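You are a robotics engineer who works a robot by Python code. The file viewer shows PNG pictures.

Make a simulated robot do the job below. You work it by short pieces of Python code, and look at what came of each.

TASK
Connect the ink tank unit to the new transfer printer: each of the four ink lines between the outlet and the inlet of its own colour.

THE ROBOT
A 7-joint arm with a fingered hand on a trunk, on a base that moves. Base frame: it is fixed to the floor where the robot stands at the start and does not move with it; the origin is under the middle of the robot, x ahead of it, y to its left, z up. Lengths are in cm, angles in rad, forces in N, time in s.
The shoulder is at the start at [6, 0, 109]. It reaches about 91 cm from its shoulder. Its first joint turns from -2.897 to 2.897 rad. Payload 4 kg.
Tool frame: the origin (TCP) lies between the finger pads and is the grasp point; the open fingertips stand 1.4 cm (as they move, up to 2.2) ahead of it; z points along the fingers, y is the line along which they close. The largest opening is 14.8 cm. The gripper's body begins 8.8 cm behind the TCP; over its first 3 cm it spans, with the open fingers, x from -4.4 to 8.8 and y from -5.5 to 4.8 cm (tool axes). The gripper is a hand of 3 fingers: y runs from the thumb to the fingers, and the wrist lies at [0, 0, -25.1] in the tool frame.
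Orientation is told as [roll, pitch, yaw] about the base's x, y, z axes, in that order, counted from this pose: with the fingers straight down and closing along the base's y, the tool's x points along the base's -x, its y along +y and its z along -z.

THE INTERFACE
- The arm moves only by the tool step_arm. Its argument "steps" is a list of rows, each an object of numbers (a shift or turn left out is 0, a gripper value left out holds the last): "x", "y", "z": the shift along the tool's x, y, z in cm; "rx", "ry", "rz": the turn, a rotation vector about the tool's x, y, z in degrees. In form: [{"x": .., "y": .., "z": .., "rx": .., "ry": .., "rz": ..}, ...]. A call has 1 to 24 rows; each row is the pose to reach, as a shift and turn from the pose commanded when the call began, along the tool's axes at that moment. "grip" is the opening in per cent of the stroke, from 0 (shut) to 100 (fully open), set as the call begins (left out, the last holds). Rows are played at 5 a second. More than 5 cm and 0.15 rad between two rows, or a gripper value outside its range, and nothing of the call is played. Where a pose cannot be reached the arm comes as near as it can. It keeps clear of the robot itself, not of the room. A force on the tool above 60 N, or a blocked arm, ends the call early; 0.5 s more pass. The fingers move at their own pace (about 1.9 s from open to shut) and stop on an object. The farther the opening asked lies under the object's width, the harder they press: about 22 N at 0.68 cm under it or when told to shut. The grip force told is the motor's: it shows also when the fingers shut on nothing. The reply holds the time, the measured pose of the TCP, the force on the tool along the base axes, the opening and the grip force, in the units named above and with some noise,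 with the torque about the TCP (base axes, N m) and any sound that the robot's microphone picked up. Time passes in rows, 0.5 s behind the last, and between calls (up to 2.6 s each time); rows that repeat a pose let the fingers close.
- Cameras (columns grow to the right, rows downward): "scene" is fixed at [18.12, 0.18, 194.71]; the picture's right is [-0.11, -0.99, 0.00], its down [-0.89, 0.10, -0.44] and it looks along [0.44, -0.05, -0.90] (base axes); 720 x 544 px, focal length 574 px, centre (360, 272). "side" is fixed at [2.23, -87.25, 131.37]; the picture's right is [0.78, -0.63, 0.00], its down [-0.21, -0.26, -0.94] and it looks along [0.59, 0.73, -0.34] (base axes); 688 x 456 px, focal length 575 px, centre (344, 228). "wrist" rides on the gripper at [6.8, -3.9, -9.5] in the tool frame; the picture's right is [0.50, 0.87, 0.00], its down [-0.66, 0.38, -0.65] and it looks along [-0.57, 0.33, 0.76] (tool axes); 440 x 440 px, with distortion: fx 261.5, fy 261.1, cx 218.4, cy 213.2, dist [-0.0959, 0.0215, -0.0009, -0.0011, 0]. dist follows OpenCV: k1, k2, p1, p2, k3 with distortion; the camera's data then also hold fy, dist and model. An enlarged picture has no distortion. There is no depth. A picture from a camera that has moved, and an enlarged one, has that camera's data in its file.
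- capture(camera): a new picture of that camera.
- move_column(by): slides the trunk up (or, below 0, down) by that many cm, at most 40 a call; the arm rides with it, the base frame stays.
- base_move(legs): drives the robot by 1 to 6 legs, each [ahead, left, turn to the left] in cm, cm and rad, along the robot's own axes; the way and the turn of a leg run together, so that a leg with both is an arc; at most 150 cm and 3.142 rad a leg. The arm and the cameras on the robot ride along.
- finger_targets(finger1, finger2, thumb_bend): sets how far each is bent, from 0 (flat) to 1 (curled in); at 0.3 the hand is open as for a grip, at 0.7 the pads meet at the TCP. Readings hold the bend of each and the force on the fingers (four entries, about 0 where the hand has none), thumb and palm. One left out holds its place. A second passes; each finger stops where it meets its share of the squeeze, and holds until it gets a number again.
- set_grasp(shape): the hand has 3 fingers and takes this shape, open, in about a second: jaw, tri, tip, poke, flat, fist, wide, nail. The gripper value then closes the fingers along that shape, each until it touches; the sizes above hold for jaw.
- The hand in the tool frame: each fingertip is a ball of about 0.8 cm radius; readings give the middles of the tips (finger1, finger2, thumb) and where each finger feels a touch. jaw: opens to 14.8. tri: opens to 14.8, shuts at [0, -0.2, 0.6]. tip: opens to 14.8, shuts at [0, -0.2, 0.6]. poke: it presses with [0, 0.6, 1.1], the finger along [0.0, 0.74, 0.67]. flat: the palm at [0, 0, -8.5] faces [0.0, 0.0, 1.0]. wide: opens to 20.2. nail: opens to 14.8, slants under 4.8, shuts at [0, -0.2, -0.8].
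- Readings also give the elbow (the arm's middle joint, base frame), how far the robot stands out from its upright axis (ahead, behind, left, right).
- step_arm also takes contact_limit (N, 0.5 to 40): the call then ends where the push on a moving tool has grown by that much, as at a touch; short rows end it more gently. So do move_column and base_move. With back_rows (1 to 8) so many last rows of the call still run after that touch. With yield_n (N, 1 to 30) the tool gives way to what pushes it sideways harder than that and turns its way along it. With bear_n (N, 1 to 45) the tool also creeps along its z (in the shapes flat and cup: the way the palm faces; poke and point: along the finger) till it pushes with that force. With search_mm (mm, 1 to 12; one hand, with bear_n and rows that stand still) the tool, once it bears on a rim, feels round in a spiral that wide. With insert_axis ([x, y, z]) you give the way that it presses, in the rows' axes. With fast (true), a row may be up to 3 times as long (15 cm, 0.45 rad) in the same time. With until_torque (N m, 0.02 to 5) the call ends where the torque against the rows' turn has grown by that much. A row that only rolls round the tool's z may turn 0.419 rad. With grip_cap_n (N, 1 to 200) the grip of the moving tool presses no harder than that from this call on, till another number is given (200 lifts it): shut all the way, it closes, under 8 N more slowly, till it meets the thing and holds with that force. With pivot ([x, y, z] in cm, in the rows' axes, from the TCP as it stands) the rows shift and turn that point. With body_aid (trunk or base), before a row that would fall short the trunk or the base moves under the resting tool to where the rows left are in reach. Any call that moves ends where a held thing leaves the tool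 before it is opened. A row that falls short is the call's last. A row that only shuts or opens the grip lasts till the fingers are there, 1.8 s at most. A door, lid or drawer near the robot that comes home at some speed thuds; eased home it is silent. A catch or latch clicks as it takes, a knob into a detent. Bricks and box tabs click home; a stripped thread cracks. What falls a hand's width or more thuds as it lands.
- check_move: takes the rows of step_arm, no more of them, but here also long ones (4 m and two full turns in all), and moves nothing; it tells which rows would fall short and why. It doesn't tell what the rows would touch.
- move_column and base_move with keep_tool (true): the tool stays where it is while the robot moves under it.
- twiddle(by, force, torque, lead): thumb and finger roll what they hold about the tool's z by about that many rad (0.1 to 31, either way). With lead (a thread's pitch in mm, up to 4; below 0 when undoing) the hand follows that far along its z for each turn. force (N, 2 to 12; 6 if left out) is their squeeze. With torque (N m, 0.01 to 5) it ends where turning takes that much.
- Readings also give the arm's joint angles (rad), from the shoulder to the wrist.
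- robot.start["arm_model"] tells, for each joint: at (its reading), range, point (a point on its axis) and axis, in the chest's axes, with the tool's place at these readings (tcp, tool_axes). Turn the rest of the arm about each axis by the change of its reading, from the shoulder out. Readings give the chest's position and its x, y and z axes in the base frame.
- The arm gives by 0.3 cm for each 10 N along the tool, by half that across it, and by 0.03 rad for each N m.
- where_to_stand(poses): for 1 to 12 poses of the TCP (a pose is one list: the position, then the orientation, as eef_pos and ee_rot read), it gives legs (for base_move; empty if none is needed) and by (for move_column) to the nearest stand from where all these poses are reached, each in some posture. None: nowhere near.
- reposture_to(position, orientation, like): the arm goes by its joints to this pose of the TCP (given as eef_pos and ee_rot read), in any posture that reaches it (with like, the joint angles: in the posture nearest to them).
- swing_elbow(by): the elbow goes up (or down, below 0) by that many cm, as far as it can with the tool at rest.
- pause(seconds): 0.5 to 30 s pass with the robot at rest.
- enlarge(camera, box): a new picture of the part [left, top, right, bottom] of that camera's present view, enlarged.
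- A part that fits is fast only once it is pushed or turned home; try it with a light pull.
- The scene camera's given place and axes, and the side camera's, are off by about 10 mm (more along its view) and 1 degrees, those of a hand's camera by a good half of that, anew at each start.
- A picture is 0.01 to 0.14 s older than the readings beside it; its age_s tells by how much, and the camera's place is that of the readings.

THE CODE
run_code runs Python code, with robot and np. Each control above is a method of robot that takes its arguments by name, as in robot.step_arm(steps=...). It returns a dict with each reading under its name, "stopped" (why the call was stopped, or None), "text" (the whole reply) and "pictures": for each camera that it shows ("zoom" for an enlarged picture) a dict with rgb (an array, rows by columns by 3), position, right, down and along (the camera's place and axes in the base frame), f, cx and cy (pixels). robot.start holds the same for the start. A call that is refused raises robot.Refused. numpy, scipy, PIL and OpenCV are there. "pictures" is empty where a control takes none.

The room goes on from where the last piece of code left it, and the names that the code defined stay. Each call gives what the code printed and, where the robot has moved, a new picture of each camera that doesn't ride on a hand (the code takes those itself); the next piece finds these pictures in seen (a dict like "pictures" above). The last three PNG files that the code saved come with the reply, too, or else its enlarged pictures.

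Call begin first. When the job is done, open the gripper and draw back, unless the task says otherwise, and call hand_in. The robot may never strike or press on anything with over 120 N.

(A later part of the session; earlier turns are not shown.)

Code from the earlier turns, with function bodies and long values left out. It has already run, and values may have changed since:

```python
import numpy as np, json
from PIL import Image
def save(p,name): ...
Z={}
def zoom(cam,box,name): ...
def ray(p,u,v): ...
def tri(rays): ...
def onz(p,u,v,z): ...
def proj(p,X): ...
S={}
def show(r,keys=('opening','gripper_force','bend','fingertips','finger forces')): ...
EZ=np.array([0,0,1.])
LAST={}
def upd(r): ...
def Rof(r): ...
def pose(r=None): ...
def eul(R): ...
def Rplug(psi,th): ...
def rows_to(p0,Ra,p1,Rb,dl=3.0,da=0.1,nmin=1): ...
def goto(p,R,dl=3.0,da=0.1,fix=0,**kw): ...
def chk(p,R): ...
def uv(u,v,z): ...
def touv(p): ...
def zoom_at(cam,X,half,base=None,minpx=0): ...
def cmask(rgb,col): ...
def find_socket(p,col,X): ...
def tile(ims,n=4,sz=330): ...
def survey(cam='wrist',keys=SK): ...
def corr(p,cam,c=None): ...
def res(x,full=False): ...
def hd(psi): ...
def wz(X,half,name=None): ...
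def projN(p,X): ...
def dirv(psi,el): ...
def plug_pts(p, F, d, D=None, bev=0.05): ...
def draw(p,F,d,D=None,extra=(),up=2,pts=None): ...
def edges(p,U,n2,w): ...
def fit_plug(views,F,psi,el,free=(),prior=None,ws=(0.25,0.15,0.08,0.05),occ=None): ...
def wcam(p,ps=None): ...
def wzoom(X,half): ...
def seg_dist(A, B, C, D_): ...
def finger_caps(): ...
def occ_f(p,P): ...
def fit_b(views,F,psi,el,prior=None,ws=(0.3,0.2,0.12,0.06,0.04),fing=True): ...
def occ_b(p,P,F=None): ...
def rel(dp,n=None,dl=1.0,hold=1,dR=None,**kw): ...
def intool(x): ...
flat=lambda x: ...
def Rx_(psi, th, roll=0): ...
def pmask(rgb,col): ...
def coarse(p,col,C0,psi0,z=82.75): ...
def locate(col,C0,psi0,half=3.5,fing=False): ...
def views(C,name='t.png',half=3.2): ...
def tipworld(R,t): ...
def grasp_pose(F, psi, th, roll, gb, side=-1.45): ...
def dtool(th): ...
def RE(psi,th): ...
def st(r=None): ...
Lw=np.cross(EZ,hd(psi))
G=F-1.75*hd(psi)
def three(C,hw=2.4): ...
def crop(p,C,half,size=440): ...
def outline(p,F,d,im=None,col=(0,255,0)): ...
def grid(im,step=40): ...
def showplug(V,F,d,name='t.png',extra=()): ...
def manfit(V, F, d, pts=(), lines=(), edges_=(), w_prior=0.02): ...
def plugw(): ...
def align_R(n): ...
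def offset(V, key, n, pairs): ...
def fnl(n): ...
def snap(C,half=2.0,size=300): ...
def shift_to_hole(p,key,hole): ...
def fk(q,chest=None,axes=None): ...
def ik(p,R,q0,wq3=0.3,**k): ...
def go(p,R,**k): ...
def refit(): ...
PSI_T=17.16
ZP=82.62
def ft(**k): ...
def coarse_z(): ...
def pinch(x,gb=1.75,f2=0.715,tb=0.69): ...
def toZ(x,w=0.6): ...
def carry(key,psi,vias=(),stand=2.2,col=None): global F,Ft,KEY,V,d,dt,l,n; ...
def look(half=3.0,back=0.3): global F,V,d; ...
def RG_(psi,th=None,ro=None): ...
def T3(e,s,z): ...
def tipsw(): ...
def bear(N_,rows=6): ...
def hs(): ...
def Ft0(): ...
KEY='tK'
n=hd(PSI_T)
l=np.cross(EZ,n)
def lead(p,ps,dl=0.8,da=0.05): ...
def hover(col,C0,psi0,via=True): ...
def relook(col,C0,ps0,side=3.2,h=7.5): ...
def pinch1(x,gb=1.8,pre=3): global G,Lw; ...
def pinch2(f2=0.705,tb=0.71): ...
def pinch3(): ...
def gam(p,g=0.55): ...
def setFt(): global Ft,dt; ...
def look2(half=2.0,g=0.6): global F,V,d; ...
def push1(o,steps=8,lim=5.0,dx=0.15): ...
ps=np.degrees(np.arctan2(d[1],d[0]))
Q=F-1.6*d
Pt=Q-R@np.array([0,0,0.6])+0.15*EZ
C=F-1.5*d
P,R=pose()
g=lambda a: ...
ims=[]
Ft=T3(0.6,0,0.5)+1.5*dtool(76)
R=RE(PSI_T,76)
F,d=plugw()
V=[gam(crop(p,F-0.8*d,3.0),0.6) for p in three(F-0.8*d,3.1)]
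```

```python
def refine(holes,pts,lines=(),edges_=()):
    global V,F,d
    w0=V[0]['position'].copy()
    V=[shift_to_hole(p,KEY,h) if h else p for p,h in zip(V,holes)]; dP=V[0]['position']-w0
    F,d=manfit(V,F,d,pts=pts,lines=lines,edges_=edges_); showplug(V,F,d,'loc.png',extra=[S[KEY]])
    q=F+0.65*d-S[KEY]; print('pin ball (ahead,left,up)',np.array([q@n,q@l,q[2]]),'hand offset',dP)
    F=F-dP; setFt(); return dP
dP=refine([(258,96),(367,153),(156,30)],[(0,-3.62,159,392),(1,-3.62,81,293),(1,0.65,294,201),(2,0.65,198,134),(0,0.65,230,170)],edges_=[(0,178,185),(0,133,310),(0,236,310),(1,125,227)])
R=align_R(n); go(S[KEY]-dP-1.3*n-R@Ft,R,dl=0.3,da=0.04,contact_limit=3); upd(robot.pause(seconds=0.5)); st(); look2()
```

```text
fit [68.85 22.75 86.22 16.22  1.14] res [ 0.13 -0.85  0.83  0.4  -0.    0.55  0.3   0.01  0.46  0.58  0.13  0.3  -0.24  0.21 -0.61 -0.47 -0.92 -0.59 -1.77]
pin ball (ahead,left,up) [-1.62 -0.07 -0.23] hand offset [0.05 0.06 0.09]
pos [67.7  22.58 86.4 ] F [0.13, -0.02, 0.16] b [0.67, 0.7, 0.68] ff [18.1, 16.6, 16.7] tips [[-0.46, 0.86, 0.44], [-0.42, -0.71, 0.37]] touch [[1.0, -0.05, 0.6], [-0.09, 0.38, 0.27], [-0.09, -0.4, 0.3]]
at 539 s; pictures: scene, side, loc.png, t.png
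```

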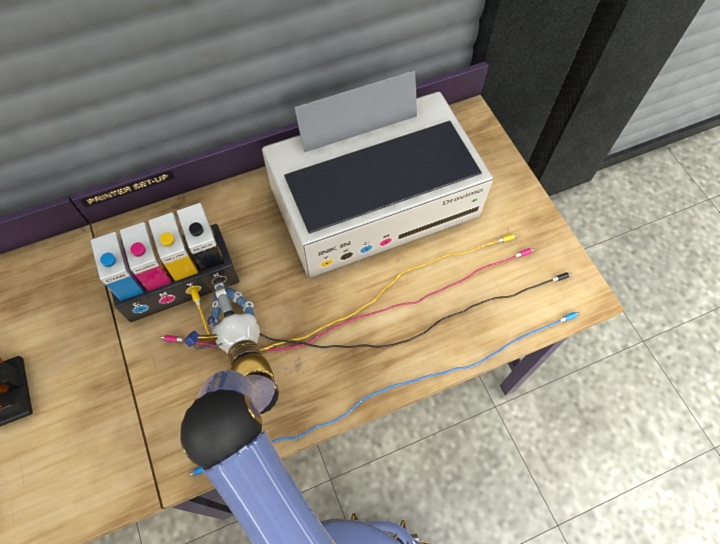

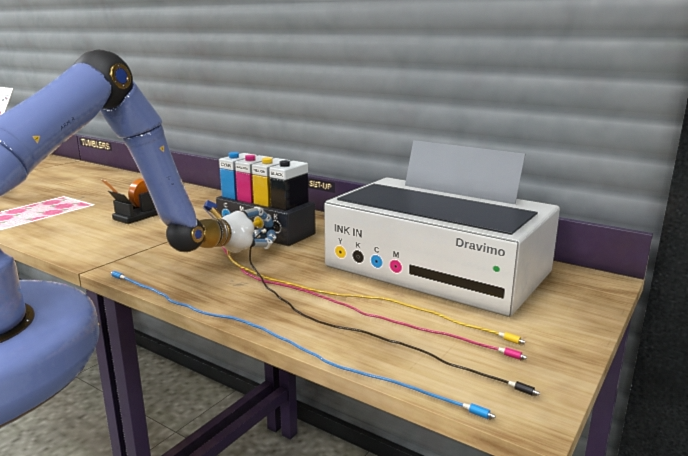

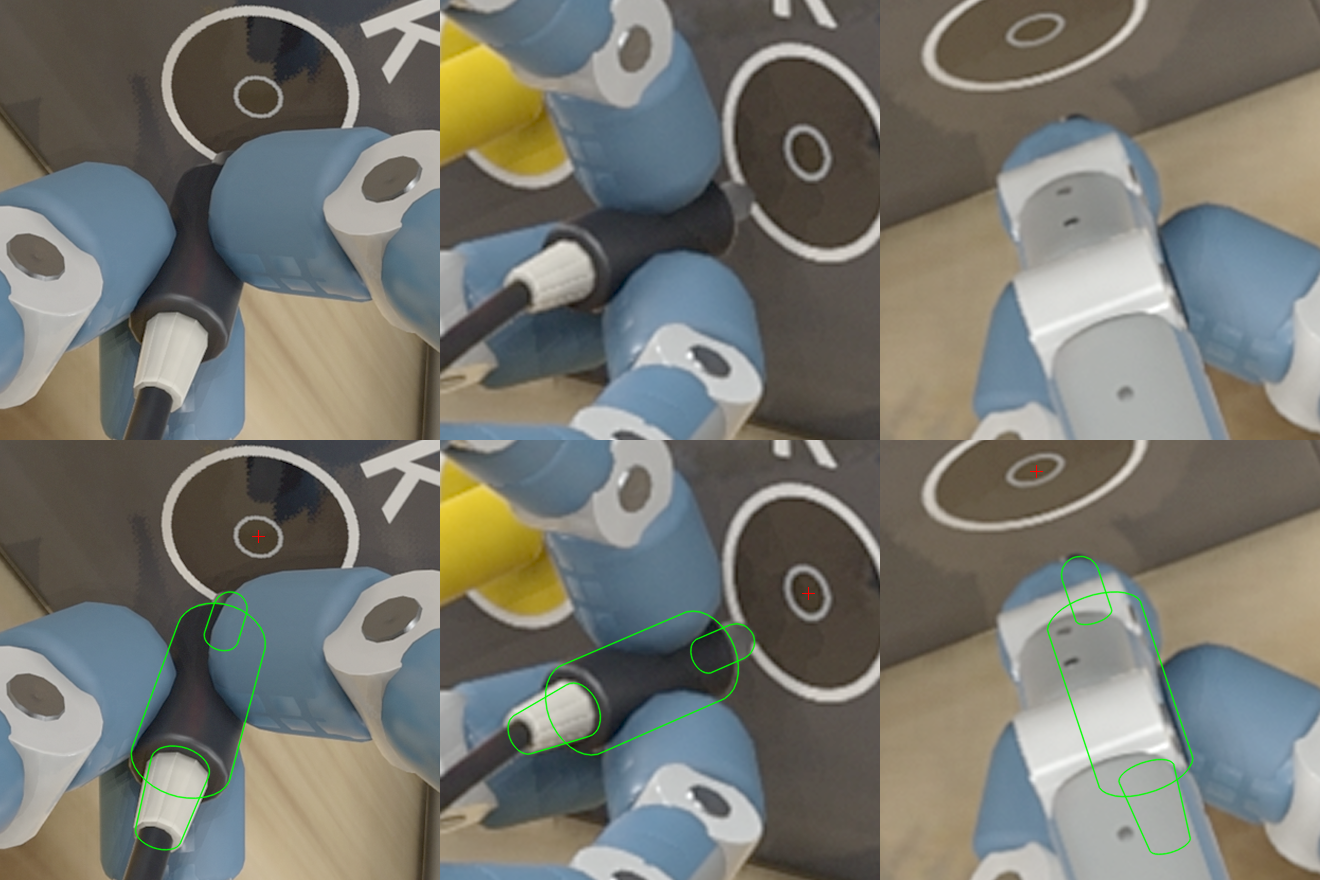

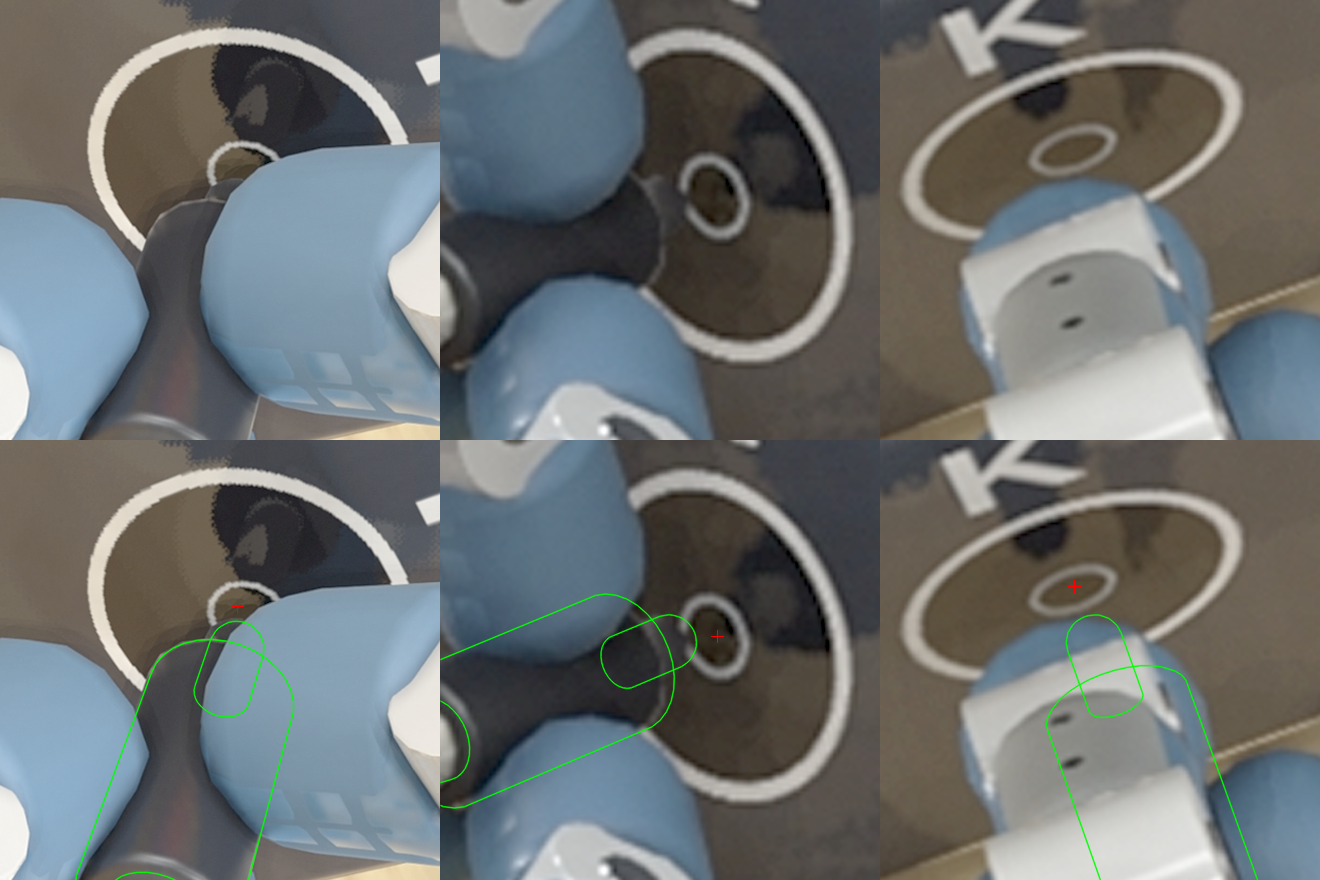

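```python
o=offset(V,KEY,n,[(0,(235,210),(243,171)),(1,(220,205),(275,196))])
def heard(): return [s for s in LAST['text'].split('\n') if s.startswith('heard')]
def push2(steps=12,dx=0.2,lim=15,C=None):
    C=S[KEY]-0.8*n; ims=[]; snapped=False
    for i in range(steps):
        f=fnl(n); corr_=np.clip(0.04*np.where(abs(f[1:])>1.5,f[1:],0),-0.12,0.12)
        rel(dx*n+corr_[0]*l+corr_[1]*EZ,n=2,hold=3,contact_limit=10); print(i,fnl(n),round(float((pose()[0]-S[KEY])@n),2),LAST['finger forces'][:5],heard(),LAST['stopped'] or ''); ims.append(g(snap(C,2.2,260)))
        if any('snap' in h or 'click' in h for h in heard()): snapped=True
        if LAST['stopped'] or fnl(n)[0]<-lim or (snapped and fnl(n)[0]<-11): break
    Image.fromarray(tile(ims[-10:],min(5,len(ims)),260)).save('t.png'); return snapped
rel(-o[1]*l-o[2]*EZ+max(0,-o[0]-0.4)*n,n=4,hold=3,contact_limit=3); st()
print(push2())
```

```text
pin ball vs hole (ahead,left,up) [-0.7   0.05  0.1 ] [0.0, 0.0]
pos [68.03 22.65 86.09] F [-0.13, -0.25, -0.21] b [0.67, 0.7, 0.68] ff [18.7, 16.9, 16.7] tips [[-0.46, 0.86, 0.44], [-0.42, -0.71, 0.37]] touch [[1.02, -0.07, 0.58], [-0.04, 0.38, 0.23], [-0.12, -0.41, 0.32]]  
0 [-0.1  -0.03  0.03] -2.84 [18.8, 17.0, 0.0, 0.0, 16.8] [] 
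1 [-2.18  0.01  1.99] -2.77 [21.7, 16.8, 0.0, 0.0, 16.9] [] 
2 [-4.07 -0.08  1.34] -2.68 [21.0, 16.6, 0.0, 0.0, 16.9] [] 
3 [-6.69  0.63  0.98] -2.49 [21.5, 16.8, 0.1, 0.1, 17.4] [] 
4 [-9.14  0.74  1.2 ] -2.45 [22.1, 16.8, 0.1, 0.0, 18.3] [] 
5 [-11.2    0.61   1.69] -2.35 [22.9, 17.0, 0.0, 0.0, 18.6] [] 
6 [-9.27  0.62 -0.07] -2.03 [21.5, 16.8, 0.0, 0.0, 18.7] ['heard: snap'] 
7 [-10.21   0.63   0.94] -1.93 [22.0, 16.9, 0.1, 0.0, 18.6] [] 
8 [-14.77   0.75  -1.02] -1.89 [22.7, 17.9, 0.1, 0.0, 19.8] [] 
True
at 552 s; pictures: scene, side, t.png
```

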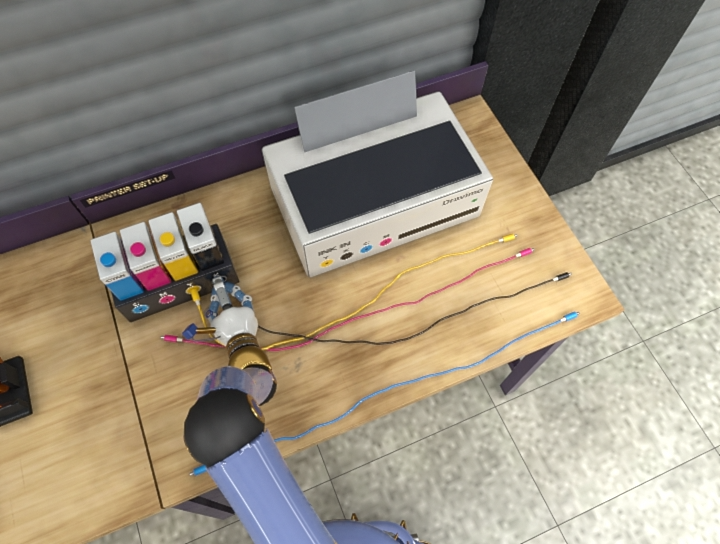

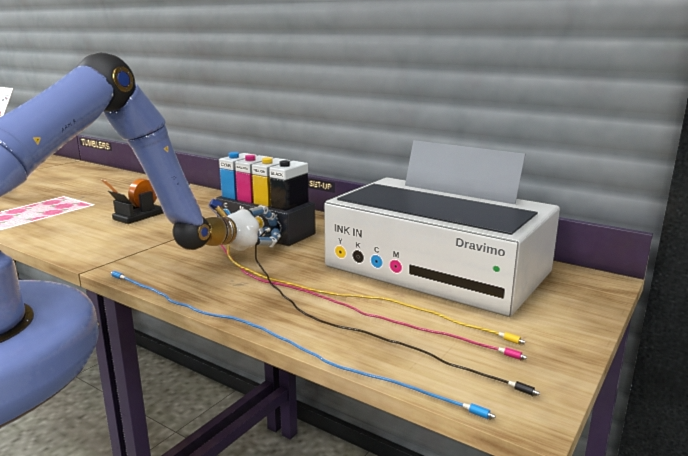

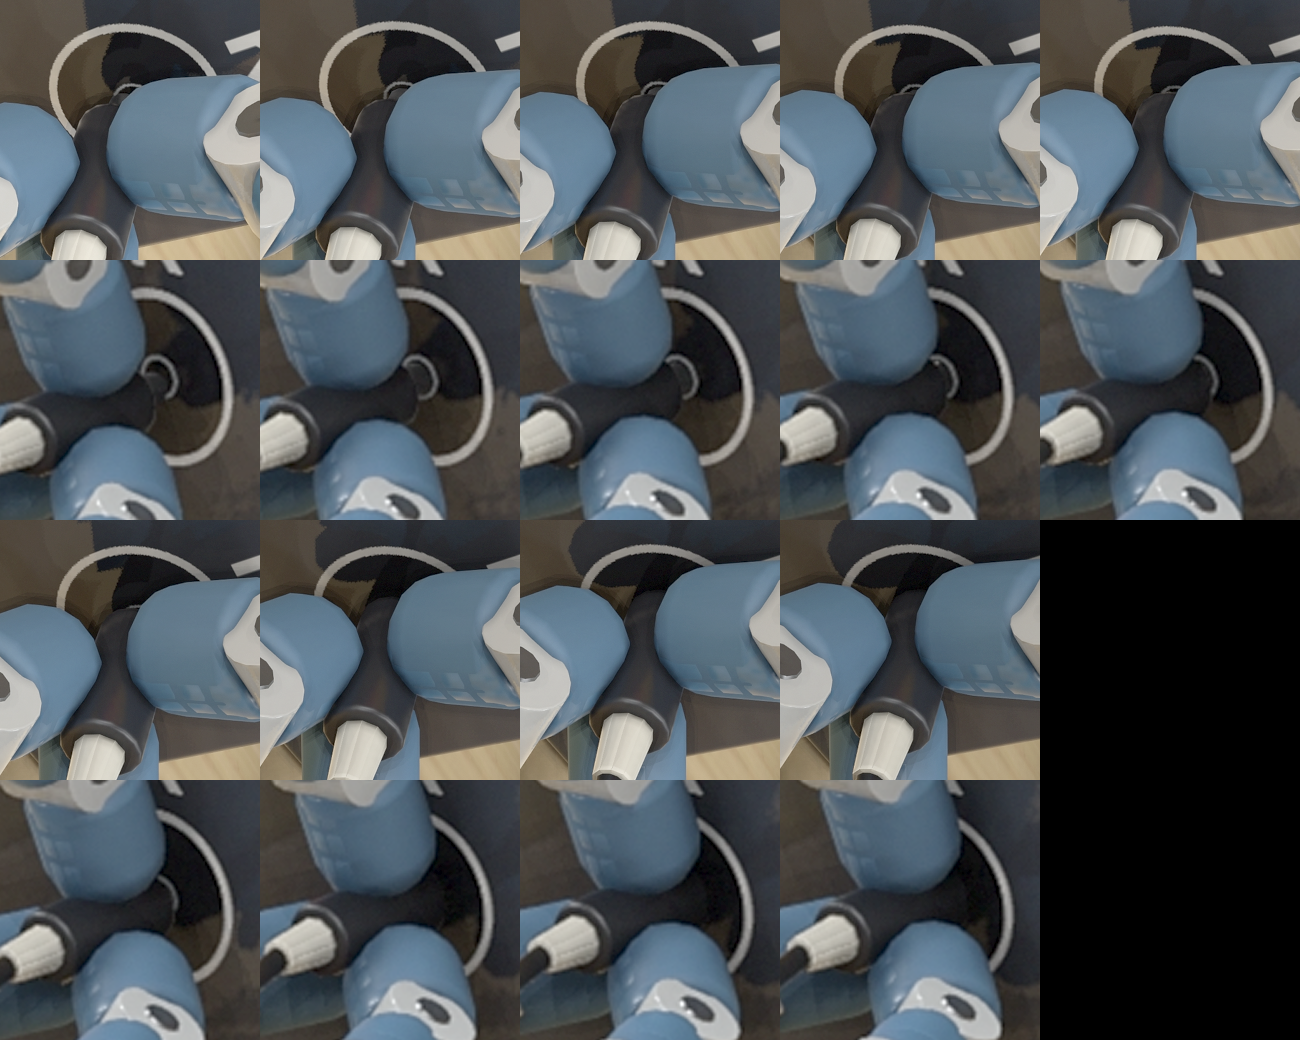

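```python
def finish():
    rel(-0.55*n,n=3,hold=3); print(fnl(n))
    for i in range(6):
        rel(-0.15*n,n=2,hold=3); print(fnl(n),heard(),end='; ')
        if fnl(n)[0]>3: break
    rel(0.15*n,n=2,hold=1)
    upd(robot.step_arm(steps=[{}]*6,grip=18)); rel(-0.8*n,n=3,contact_limit=3); upd(robot.step_arm(steps=[{}]*4,grip=24)); st()
    rel(1.5*EZ,n=4,contact_limit=3); upd(robot.pause(seconds=0.5)); st()
    F=S[KEY]-0.02*n; C=F-1.2*n
    V=[gam(crop(p,C,3.0),0.7) for p in three(C,3.1)]; showplug(V,F,n,extra=[S[KEY]])
    rel(4*EZ-0.5*n,dl=1,contact_limit=3); st()
finish()
```

```text
[-3.05  0.44  0.97]
[0.1  1.69 1.19] []; [2.47 1.82 0.59] []; [5.11 0.65 1.27] []; pos [68.29 22.61 86.2 ] F [0.07, -0.12, 0.0] b [0.6, 0.61, 0.6] ff [0.0, 0.1, 0.0] tips [[-1.24, 2.18, 0.56], [-1.29, -2.22, 0.63]] touch [None, None, None]  
pos [68.22 22.63 87.85] F [0.47, 0.38, -0.47] b [0.6, 0.61, 0.6] ff [0.1, 0.0, 0.1] tips [[-1.24, 2.18, 0.56], [-1.29, -2.22, 0.63]] touch [None, None, None]  
pos [67.83 22.49 91.71] F [-0.4, 0.1, 0.6] b [0.6, 0.61, 0.6] ff [0.0, 0.0, 0.0] tips [[-1.24, 2.18, 0.56], [-1.29, -2.22, 0.63]] touch [None, None, None]
at 565 s; pictures: scene, side, t.png
```

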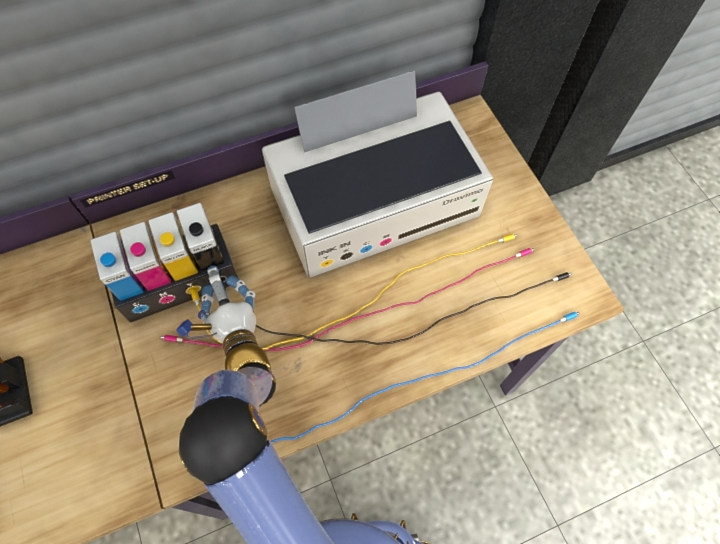

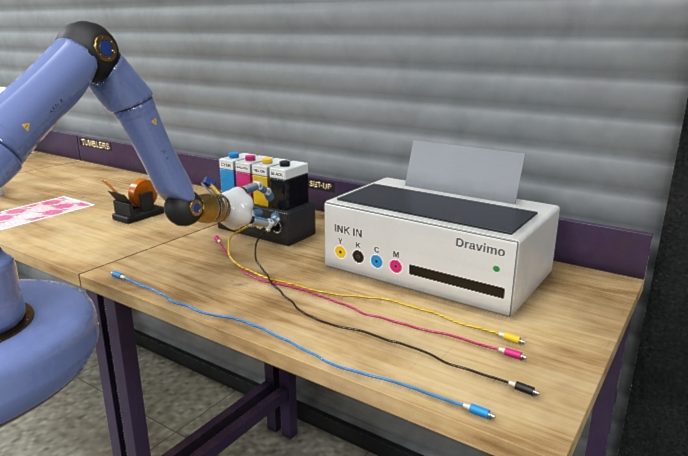

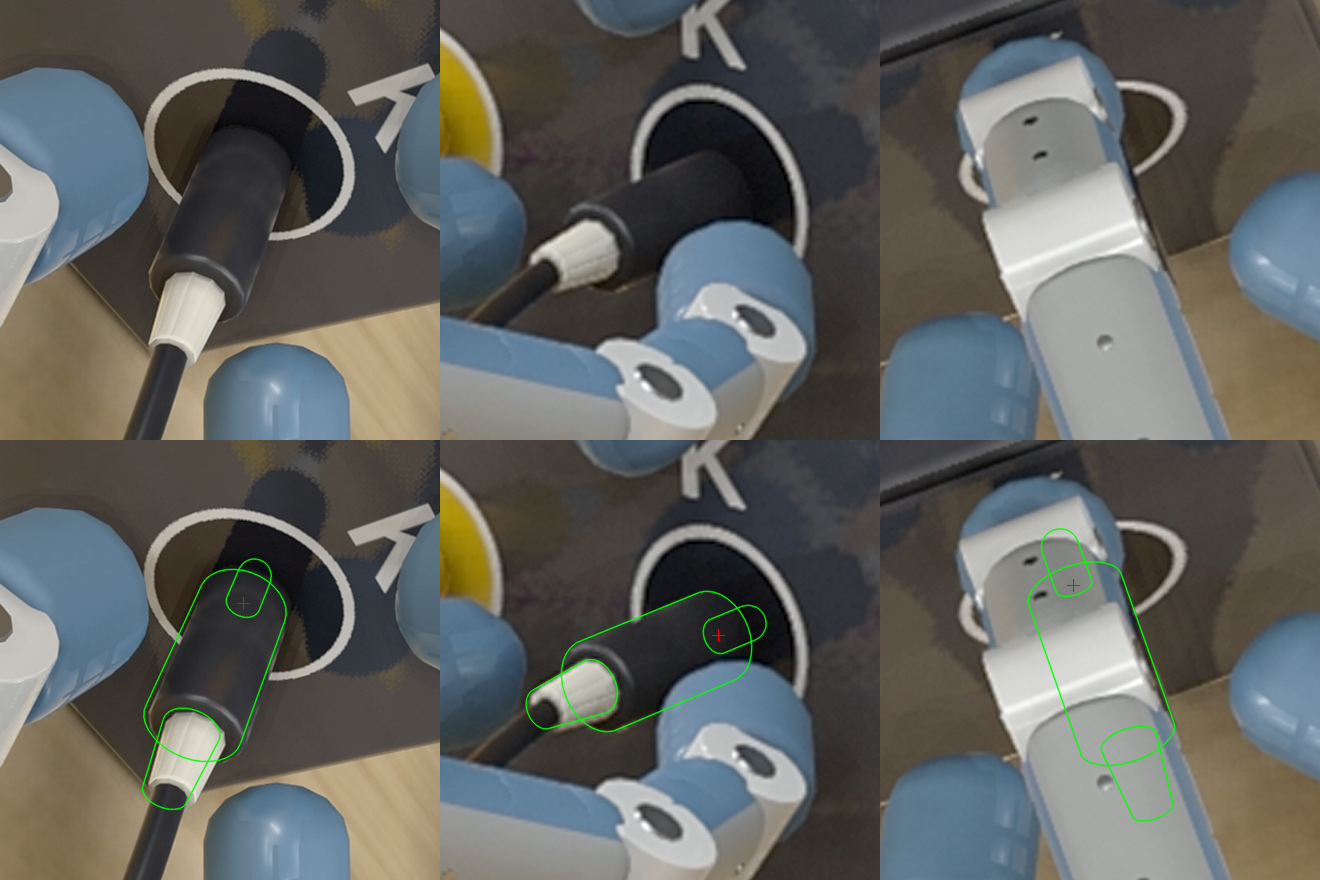

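```python
TH=44; RO=3
C0=onz(Z['o'],238,169,ZP); a=onz(Z['o'],215,166,ZP); b=onz(Z['o'],266,174,ZP); ps0=np.degrees(np.arctan2((a-b)[1],(a-b)[0])); print(touv(C0),ps0)
go(uv(63,10,96),RG_(45),dl=1.5)
x=relook('M',C0,ps0,side=2.6,h=7)
```

```text
[67.69 16.32 82.62] 75.04394858165148
plug M [60.98 35.24 82.54 76.15 -0.  ] iou 0.93 sd [0.02 0.01 0.03 0.18 0.  ]
front at [68.22 17.3  82.62]
at 574 s; pictures: scene, side, w.png, loc.png
```

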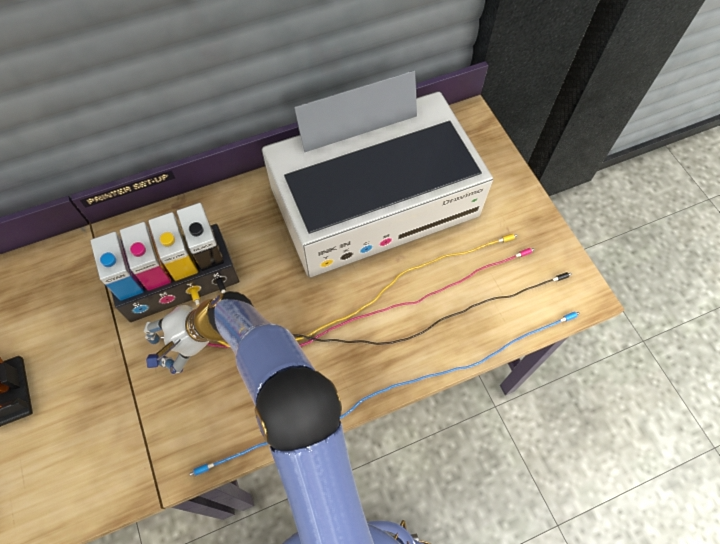

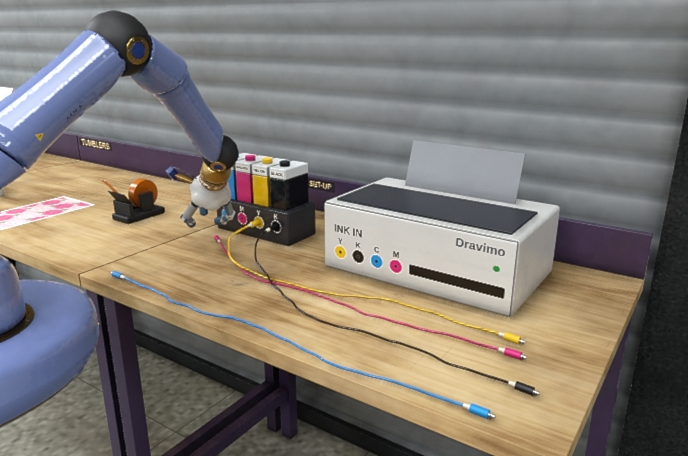

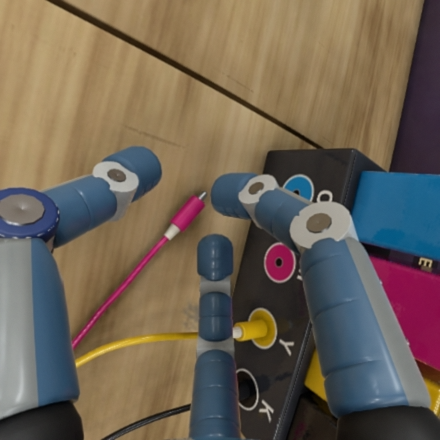

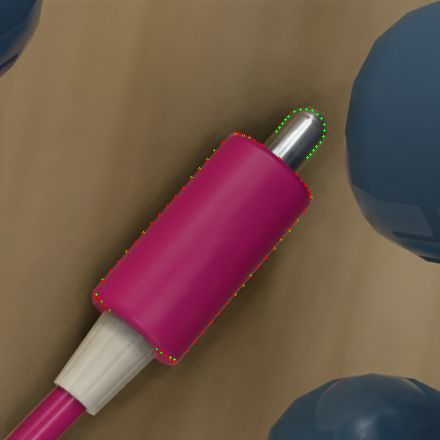

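```python
def pinchA(x,gb=1.8,pre=3.5,f2=0.675):
    global G,Lw
    F=x[:3].copy(); psi=x[3]; R=RG_(psi); G=F-gb*hd(psi); G[2]=ZP; Lw=np.cross(EZ,hd(psi))
    ft(finger1=0.715,finger2=f2,thumb_bend=0.6); upd(robot.pause(seconds=0.5))
    r_=0.85+(0.70-f2)*17; TT=T3(-r_/2,r_*0.866,0.6)
    A=G-1.6*Lw
    P=pose()[0]; h=max(2.4,(P+R@TT-A)[2])
    go(A+h*EZ-R@TT,R,dl=1.2,contact_limit=4)
    go(A+2.4*EZ-R@TT,R,dl=0.8,fix=1,contact_limit=4); go(A+1.1*EZ-R@TT,R,dl=0.4,contact_limit=4); st()
    rel([0,0,-1.1],n=22,contact_limit=2); st(); hs()
    a=snap(G,3,330)
    ft(thumb_bend=0.63); st(); hs()
    bear(pre); st(); hs()
    return np.hstack([a,snap(G,3,330)])
def pinchB(tb=0.71):
    ft(thumb_bend=tb); upd(robot.pause(seconds=1)); st(); hs()
    return snap(G,3,330)
ims=[pinchA(x),pinchB()]
if min(LAST['finger forces'][1],LAST['finger forces'][4])>5: ims.append(pinch3())
Image.fromarray(np.hstack(ims)).save('t.png')
```

```text
pos [60.93 33.42 84.71] F [1.1, 0.3, -0.3] b [0.71, 0.67, 0.6] ff [0.0, 0.1, 0.1] tips [[-0.72, 1.21, 0.64], [-1.32, -2.3, 0.63]] touch [None, None, None]  
pos [60.94 33.29 84.18] F [0.1, -0.6, 1.9] b [0.71, 0.67, 0.6] ff [0.0, 0.0, 0.0] tips [[-0.72, 1.21, 0.64], [-1.3, -2.24, 0.56]] touch [None, None, None] STOP stopped in row 12: the force on the tool changed by as much as was ask 
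tip heights [2.29, 1.19, 1.02]
pos [60.94 33.29 84.19] F [-0.05, 0.42, 0.6] b [0.71, 0.67, 0.63] ff [0.1, 0.0, 0.1] tips [[-0.72, 1.21, 0.64], [-1.06, -1.81, 0.61]] touch [None, None, None]  
tip heights [2.3, 1.2, 1.13]
pos [61.02 33.36 84.02] F [-0.34, 0.29, 2.0] b [0.71, 0.67, 0.63] ff [0.1, 0.0, 2.5] tips [[-0.72, 1.21, 0.64], [-1.03, -1.75, 0.61]] touch [None, None, [-1.47, -1.53, 1.48]]  
tip heights [2.13, 1.03, 0.99]
pos [61.01 33.36 83.99] F [-0.39, -0.59, 3.25] b [0.71, 0.67, 0.69] ff [0.1, 1.3, 3.1] tips [[-0.67, 1.29, 0.56], [-0.73, -1.21, 0.82]] touch [None, [-0.88, 0.55, 0.87], [-0.98, -0.82, 1.19]]  
tip heights [2.1, 1.09, 0.98]
at 589 s; pictures: scene, side, t.png
```

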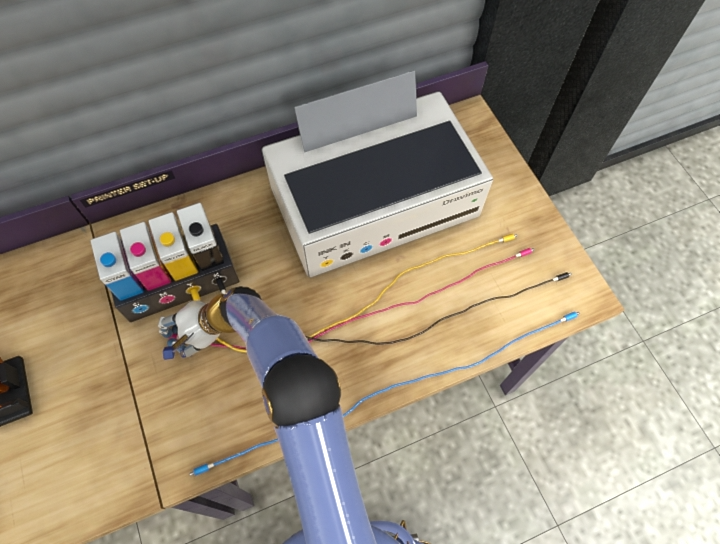

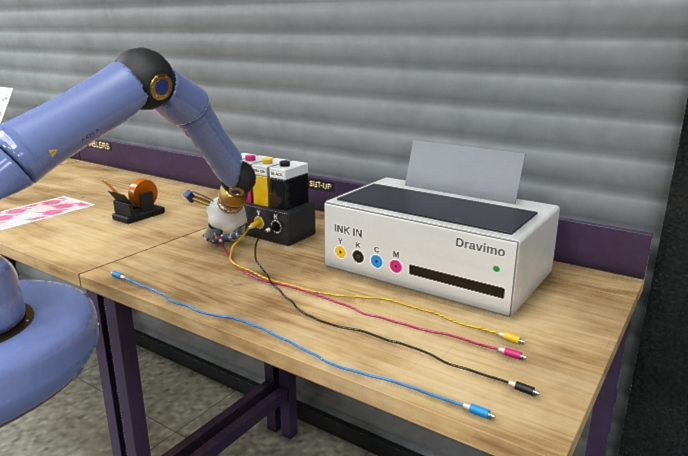

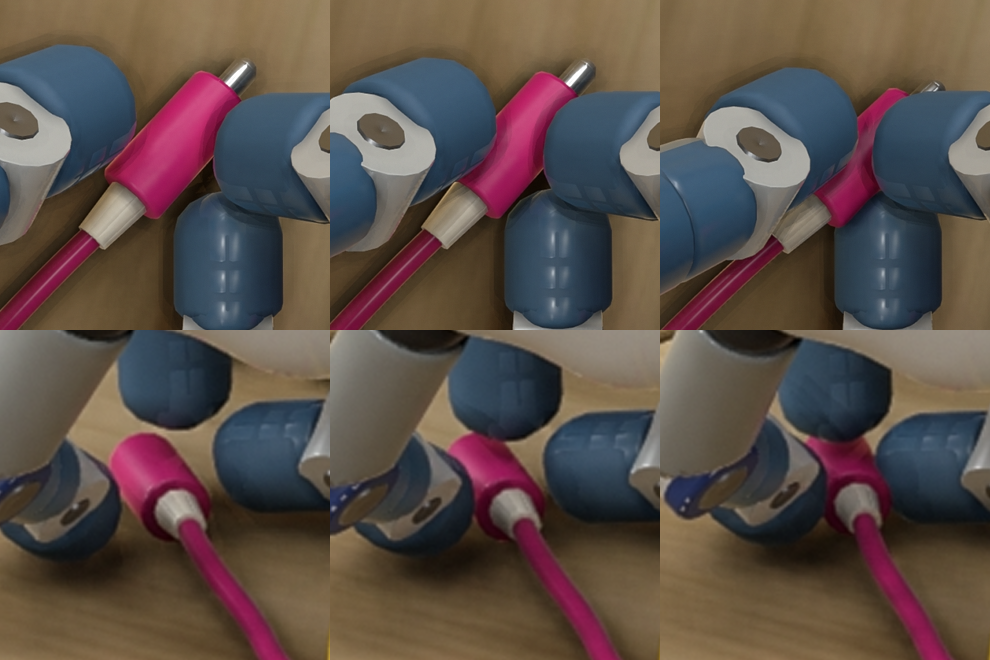

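```python
ims=[pinchB(0.715)]
if min(LAST['finger forces'][1],LAST['finger forces'][4])<5:
    ft(finger2=0.695); upd(robot.pause(seconds=1)); st(); hs(); ims.append(snap(G,3,330))
Image.fromarray(np.hstack(ims)).save('t.png'); print(LAST['text'])
```

```text
pos [61.01 33.39 84.  ] F [-0.84, 0.12, 3.03] b [0.7, 0.65, 0.7] ff [0.1, 11.0, 12.9] tips [[-0.75, 1.53, 0.75], [-0.14, -0.23, 0.44]] touch [None, [-0.81, 1.0, 0.87], [-0.3, 0.06, 0.83]]  
tip heights [2.26, 0.9, 1.63]
time_s: 590.5
eef_pos: [61.01, 33.39, 84.0]
ee_rot: [0.403, 0.679, -1.168]
ft_force: [-1.4, 0.7, 3.5]
mean force: [-0.84, 0.12, 3.03]
torque: [0.01, -0.03, -0.03]
opening: 0.0
gripper_force: 12.3
shape: fingers
bend: [0.7, 0.65, 0.7]
finger forces: [0.1, 11.0, 0.1, 0.0, 12.9, 0.0]
fingertips: [[0.6, 0.73, 0.51], [-1.41, 0.95, 0.75], [-0.01, -0.27, 0.44]]
touch: [-, [-1.2, 0.46, 0.87], [-0.29, -0.1, 0.83]]
joint angles: [-0.141, 1.016, 0.251, 1.435, -2.152, -0.578, 2.302]
elbow: [36.02, 5.18, 123.84]
trunk travel left (down, up): [-52.5, 6.5]
robot x, y, heading: [-0.06, -0.12, 0.004]
stands out: [65.5, 28.5, 35.8, 26.1]
chest position: [0.02, -0.07, 108.95]
chest axes: [[1.0, 0.0, 0.0002], [0.0, 1.0, 0.0], [-0.0002, 0.0, 1.0]]
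at 591 s; pictures: scene, side, t.png
```

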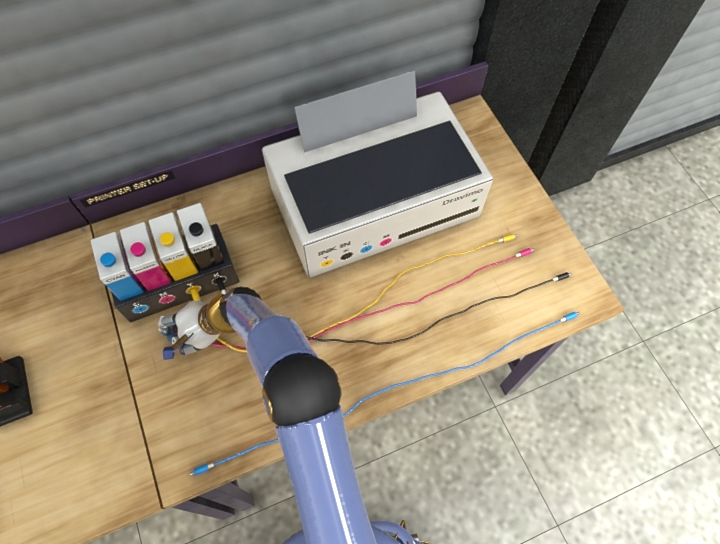

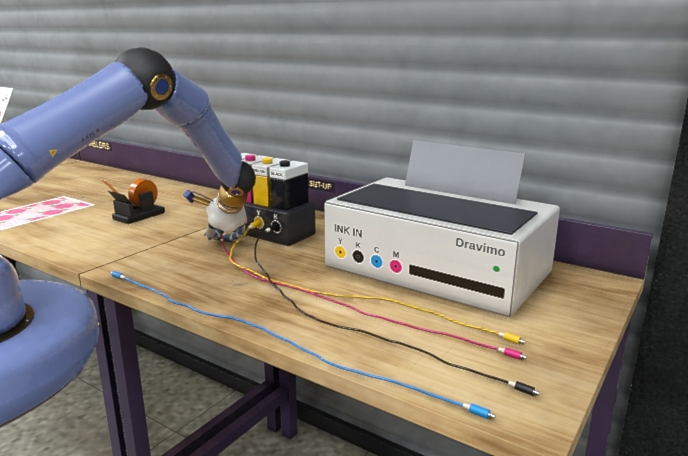

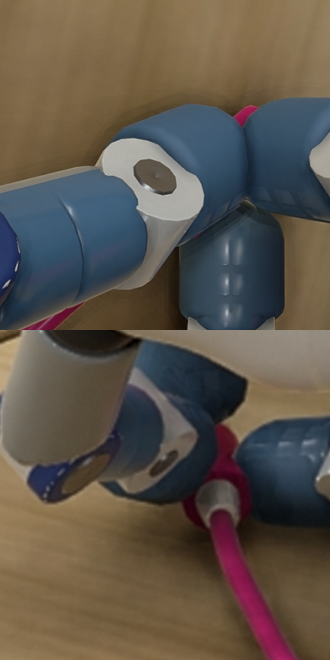

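```python
ft(thumb_bend=0.6); rel(0.5*EZ-0.25*Lw,n=2); rel(2*EZ,n=3)
x=relook('M',G+0.5*hd(70),68,side=2.6,h=7)
RO=4
ims=[pinchA(x,f2=0.69)]
for tb in (0.665,0.68,0.69):
    ims.append(pinchB(tb))
    if min(LAST['finger forces'][1],LAST['finger forces'][4])>5.5: break
Image.fromarray(np.hstack(ims)).save('t.png')
```

```text
plug M [60.44 35.05 82.89 80.56 -0.  ] iou 0.93 sd [0.02 0.   0.04 0.23 0.  ]
front at [67.86 17.26 82.62]
pos [61.01 33.28 84.51] F [-0.5, -0.9, -0.5] b [0.71, 0.69, 0.6] ff [0.0, 0.1, 0.1] tips [[-0.41, 0.94, 0.57], [-1.28, -2.23, 0.58]] touch [None, None, None]  
pos [60.98 33.24 84.16] F [0.2, 0.5, 0.3] b [0.71, 0.69, 0.59] ff [0.1, 0.0, 0.0] tips [[-0.41, 0.94, 0.57], [-1.34, -2.28, 0.46]] touch [None, None, None] STOP stopped in row 10: the force on the tool changed by as much as was ask 
tip heights [2.33, 1.43, 1.09]
pos [60.98 33.25 84.16] F [0.11, 0.24, 0.56] b [0.71, 0.69, 0.64] ff [0.0, 0.0, 0.0] tips [[-0.41, 0.94, 0.57], [-1.0, -1.86, 0.65]] touch [None, None, None]  
tip heights [2.33, 1.43, 1.16]
pos [60.98 33.23 83.97] F [0.07, 0.05, 1.82] b [0.71, 0.69, 0.63] ff [0.0, 0.7, 3.4] tips [[-0.51, 0.92, 0.63], [-0.95, -1.7, 0.59]] touch [None, [-0.36, 0.36, 0.66], [-1.42, -1.42, 1.42]]  
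tip heights [2.14, 1.13, 1.04]
pos [60.99 33.27 83.9 ] F [-0.49, 0.06, 2.29] b [0.71, 0.68, 0.65] ff [0.6, 1.3, 2.5] tips [[-0.51, 1.04, 0.6], [-0.78, -1.36, 0.58]] touch [[0.48, -0.32, 1.32], [-0.61, 0.41, 0.81], [-1.06, -0.94, 0.92]]  
tip heights [2.06, 1.08, 1.07]
pos [61.03 33.27 83.93] F [-0.7, -0.11, 3.78] b [0.71, 0.67, 0.67] ff [0.0, 7.0, 5.2] tips [[-0.66, 1.2, 0.72], [-0.57, -0.92, 0.38]] touch [None, [-0.86, 0.71, 0.8], [-0.69, -0.5, 0.8]]  
tip heights [2.1, 0.91, 1.35]
pos [61.07 33.29 83.92] F [-1.6, -0.39, 3.44] b [0.71, 0.68, 0.7] ff [0.0, 9.5, 10.5] tips [[-0.2, 1.14, 0.65], [-0.58, -0.91, 0.84]] touch [None, [-0.41, 0.64, 1.09], [-0.53, -0.39, 0.94]]  
tip heights [2.09, 1.27, 1.01]
at 618 s; pictures: scene, side, w.png, loc.png, t.png
```

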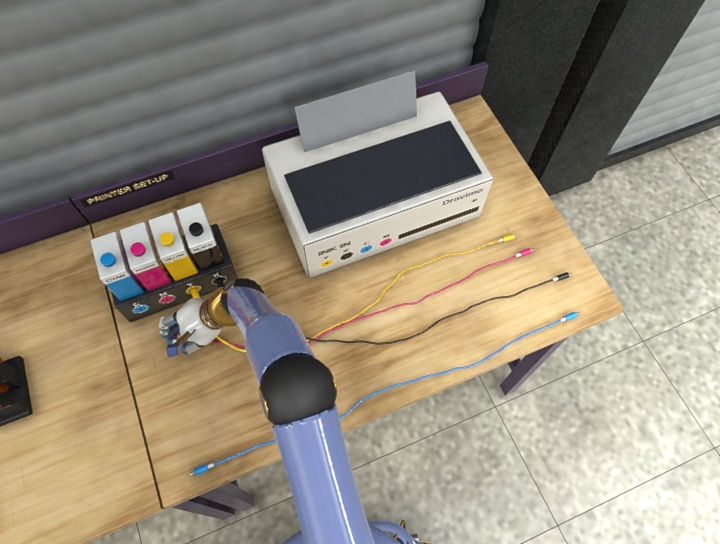

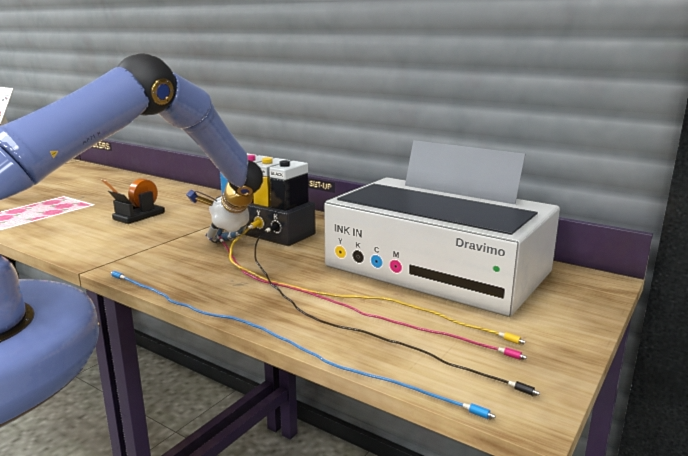

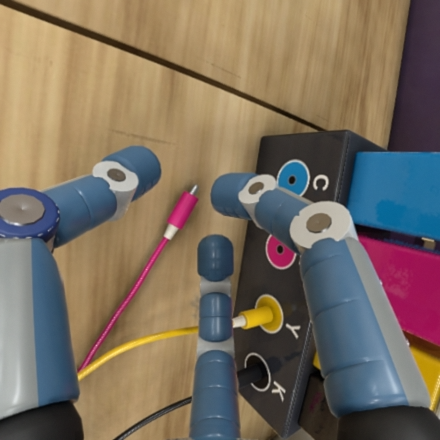

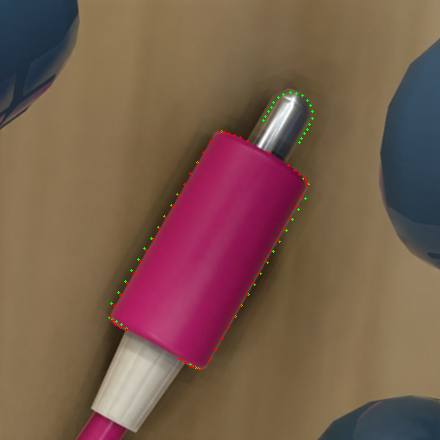

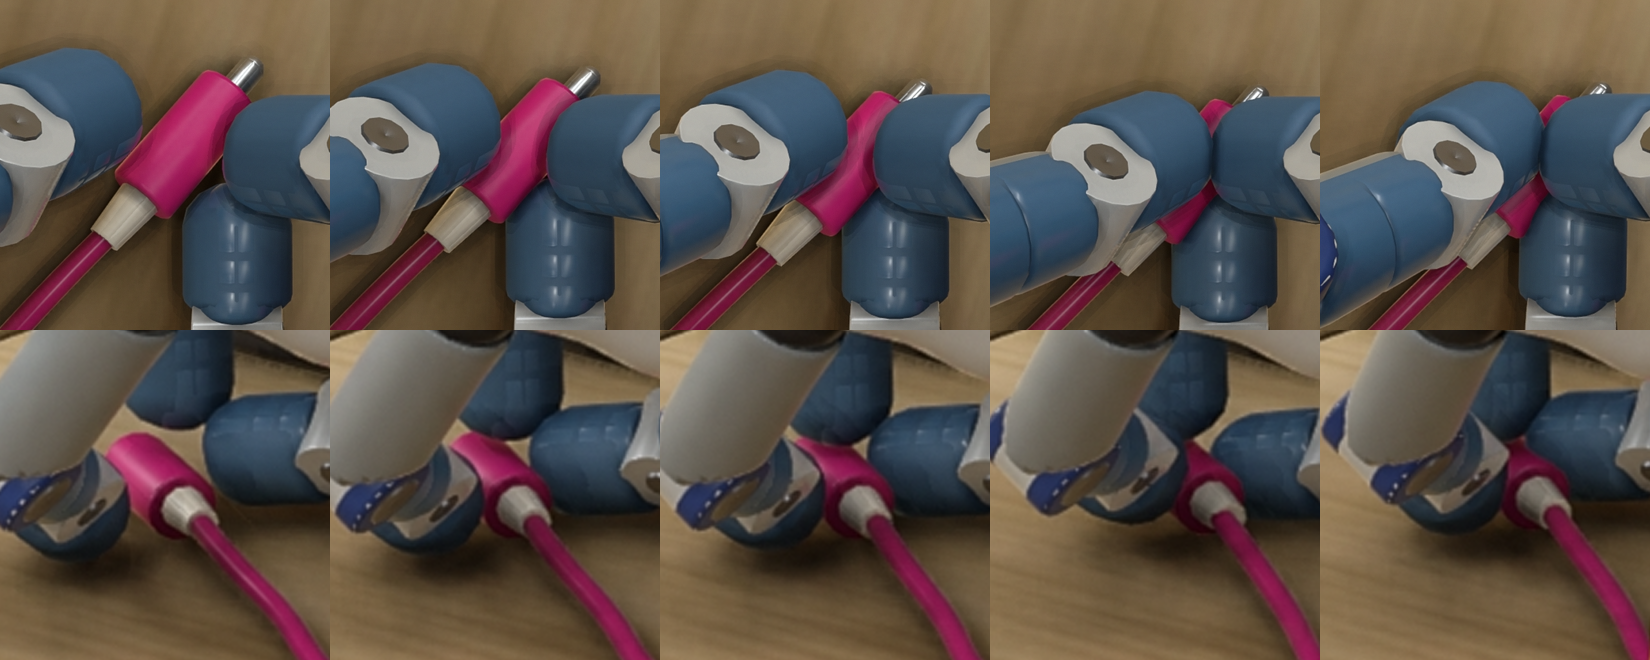

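```python
a=pinch3(); Image.fromarray(a).save('loc.png')
KEY='tM'; n=hd(PSI_T); l=np.cross(EZ,n); Ft=Ft0()+0.2*dtool(TH); dt=dtool(TH)
print(touv(plugw()[0]))
lead(uv(68,17.5,84.6),62); lead(uv(69,16.3,85.3),42); lead(S[KEY]-3.0*n,PSI_T+3); upd(robot.pause(seconds=0.5)); print(LAST['joint angles'],LAST['elbow'])
def look3(half=3.0,back=0.6,g_=0.75):
    global V,F,d
    F,d=plugw(); V=[gam(crop(p,F-back*d,half),g_) for p in three(F-back*d,half+.1)]; showplug(V,F,d,extra=[S[KEY]])
look3()
```

```text
pos [60.92 33.27 84.39] F [0.2, 0.0, 0.0] b [0.71, 0.68, 0.7] ff [0.1, 8.2, 8.3] tips [[-0.25, 1.05, 0.56], [-0.58, -0.91, 0.84]] touch [None, [-0.38, 0.64, 1.02], [-0.58, -0.36, 0.9]]  
pos [61.03 33.37 85.31] F [-0.01, 0.0, -0.22] b [0.71, 0.68, 0.7] ff [0.1, 8.3, 8.2] tips [[-0.25, 1.05, 0.56], [-0.58, -0.91, 0.84]] touch [None, [-0.42, 0.71, 0.98], [-0.56, -0.35, 0.88]]  
[68.65 17.29 84.16]
pos [59.71 33.5  85.72] F [-0.1, 0.3, -0.8] b [0.71, 0.68, 0.7] ff [0.0, 8.0, 7.8] tips [[-0.25, 1.05, 0.56], [-0.58, -0.91, 0.84]] touch [None, [-0.48, 0.62, 1.01], [-0.58, -0.33, 0.92]]  
pos [60.44 33.17 86.4 ] F [1.1, -0.8, 0.1] b [0.71, 0.68, 0.7] ff [0.0, 8.0, 7.7] tips [[-0.25, 1.05, 0.56], [-0.58, -0.91, 0.84]] touch [None, [-0.52, 0.64, 0.98], [-0.53, -0.43, 0.92]]  
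pos [62.96 32.29 87.69] F [0.6, 0.0, -0.6] b [0.7, 0.71, 0.7] ff [0.0, 0.0, 0.0] tips [[-0.36, 0.58, 0.4], [-0.37, -0.7, 0.71]] touch [None, None, None]  
Traceback (most recent call last):
  File "code89", line 5, in <module>
    lead(uv(68,17.5,84.6),62); lead(uv(69,16.3,85.3),42); lead(S[KEY]-3.0*n,PSI_T+3); upd(robot.pause(seconds=0.5)); print(LAST['joint angles'],LAST['elbow'])
                                                          ~~~~^^^^^^^^^^^^^^^^^^^^^^
  File "code65", line 8, in lead
    if LAST['finger forces'][1]<2: raise RuntimeError('grip weak')
                                   ^^^^^^^^^^^^^^^^^^^^^^^^^^^^^^^
RuntimeError: grip weak
at 627 s; pictures: scene, side, loc.png
```

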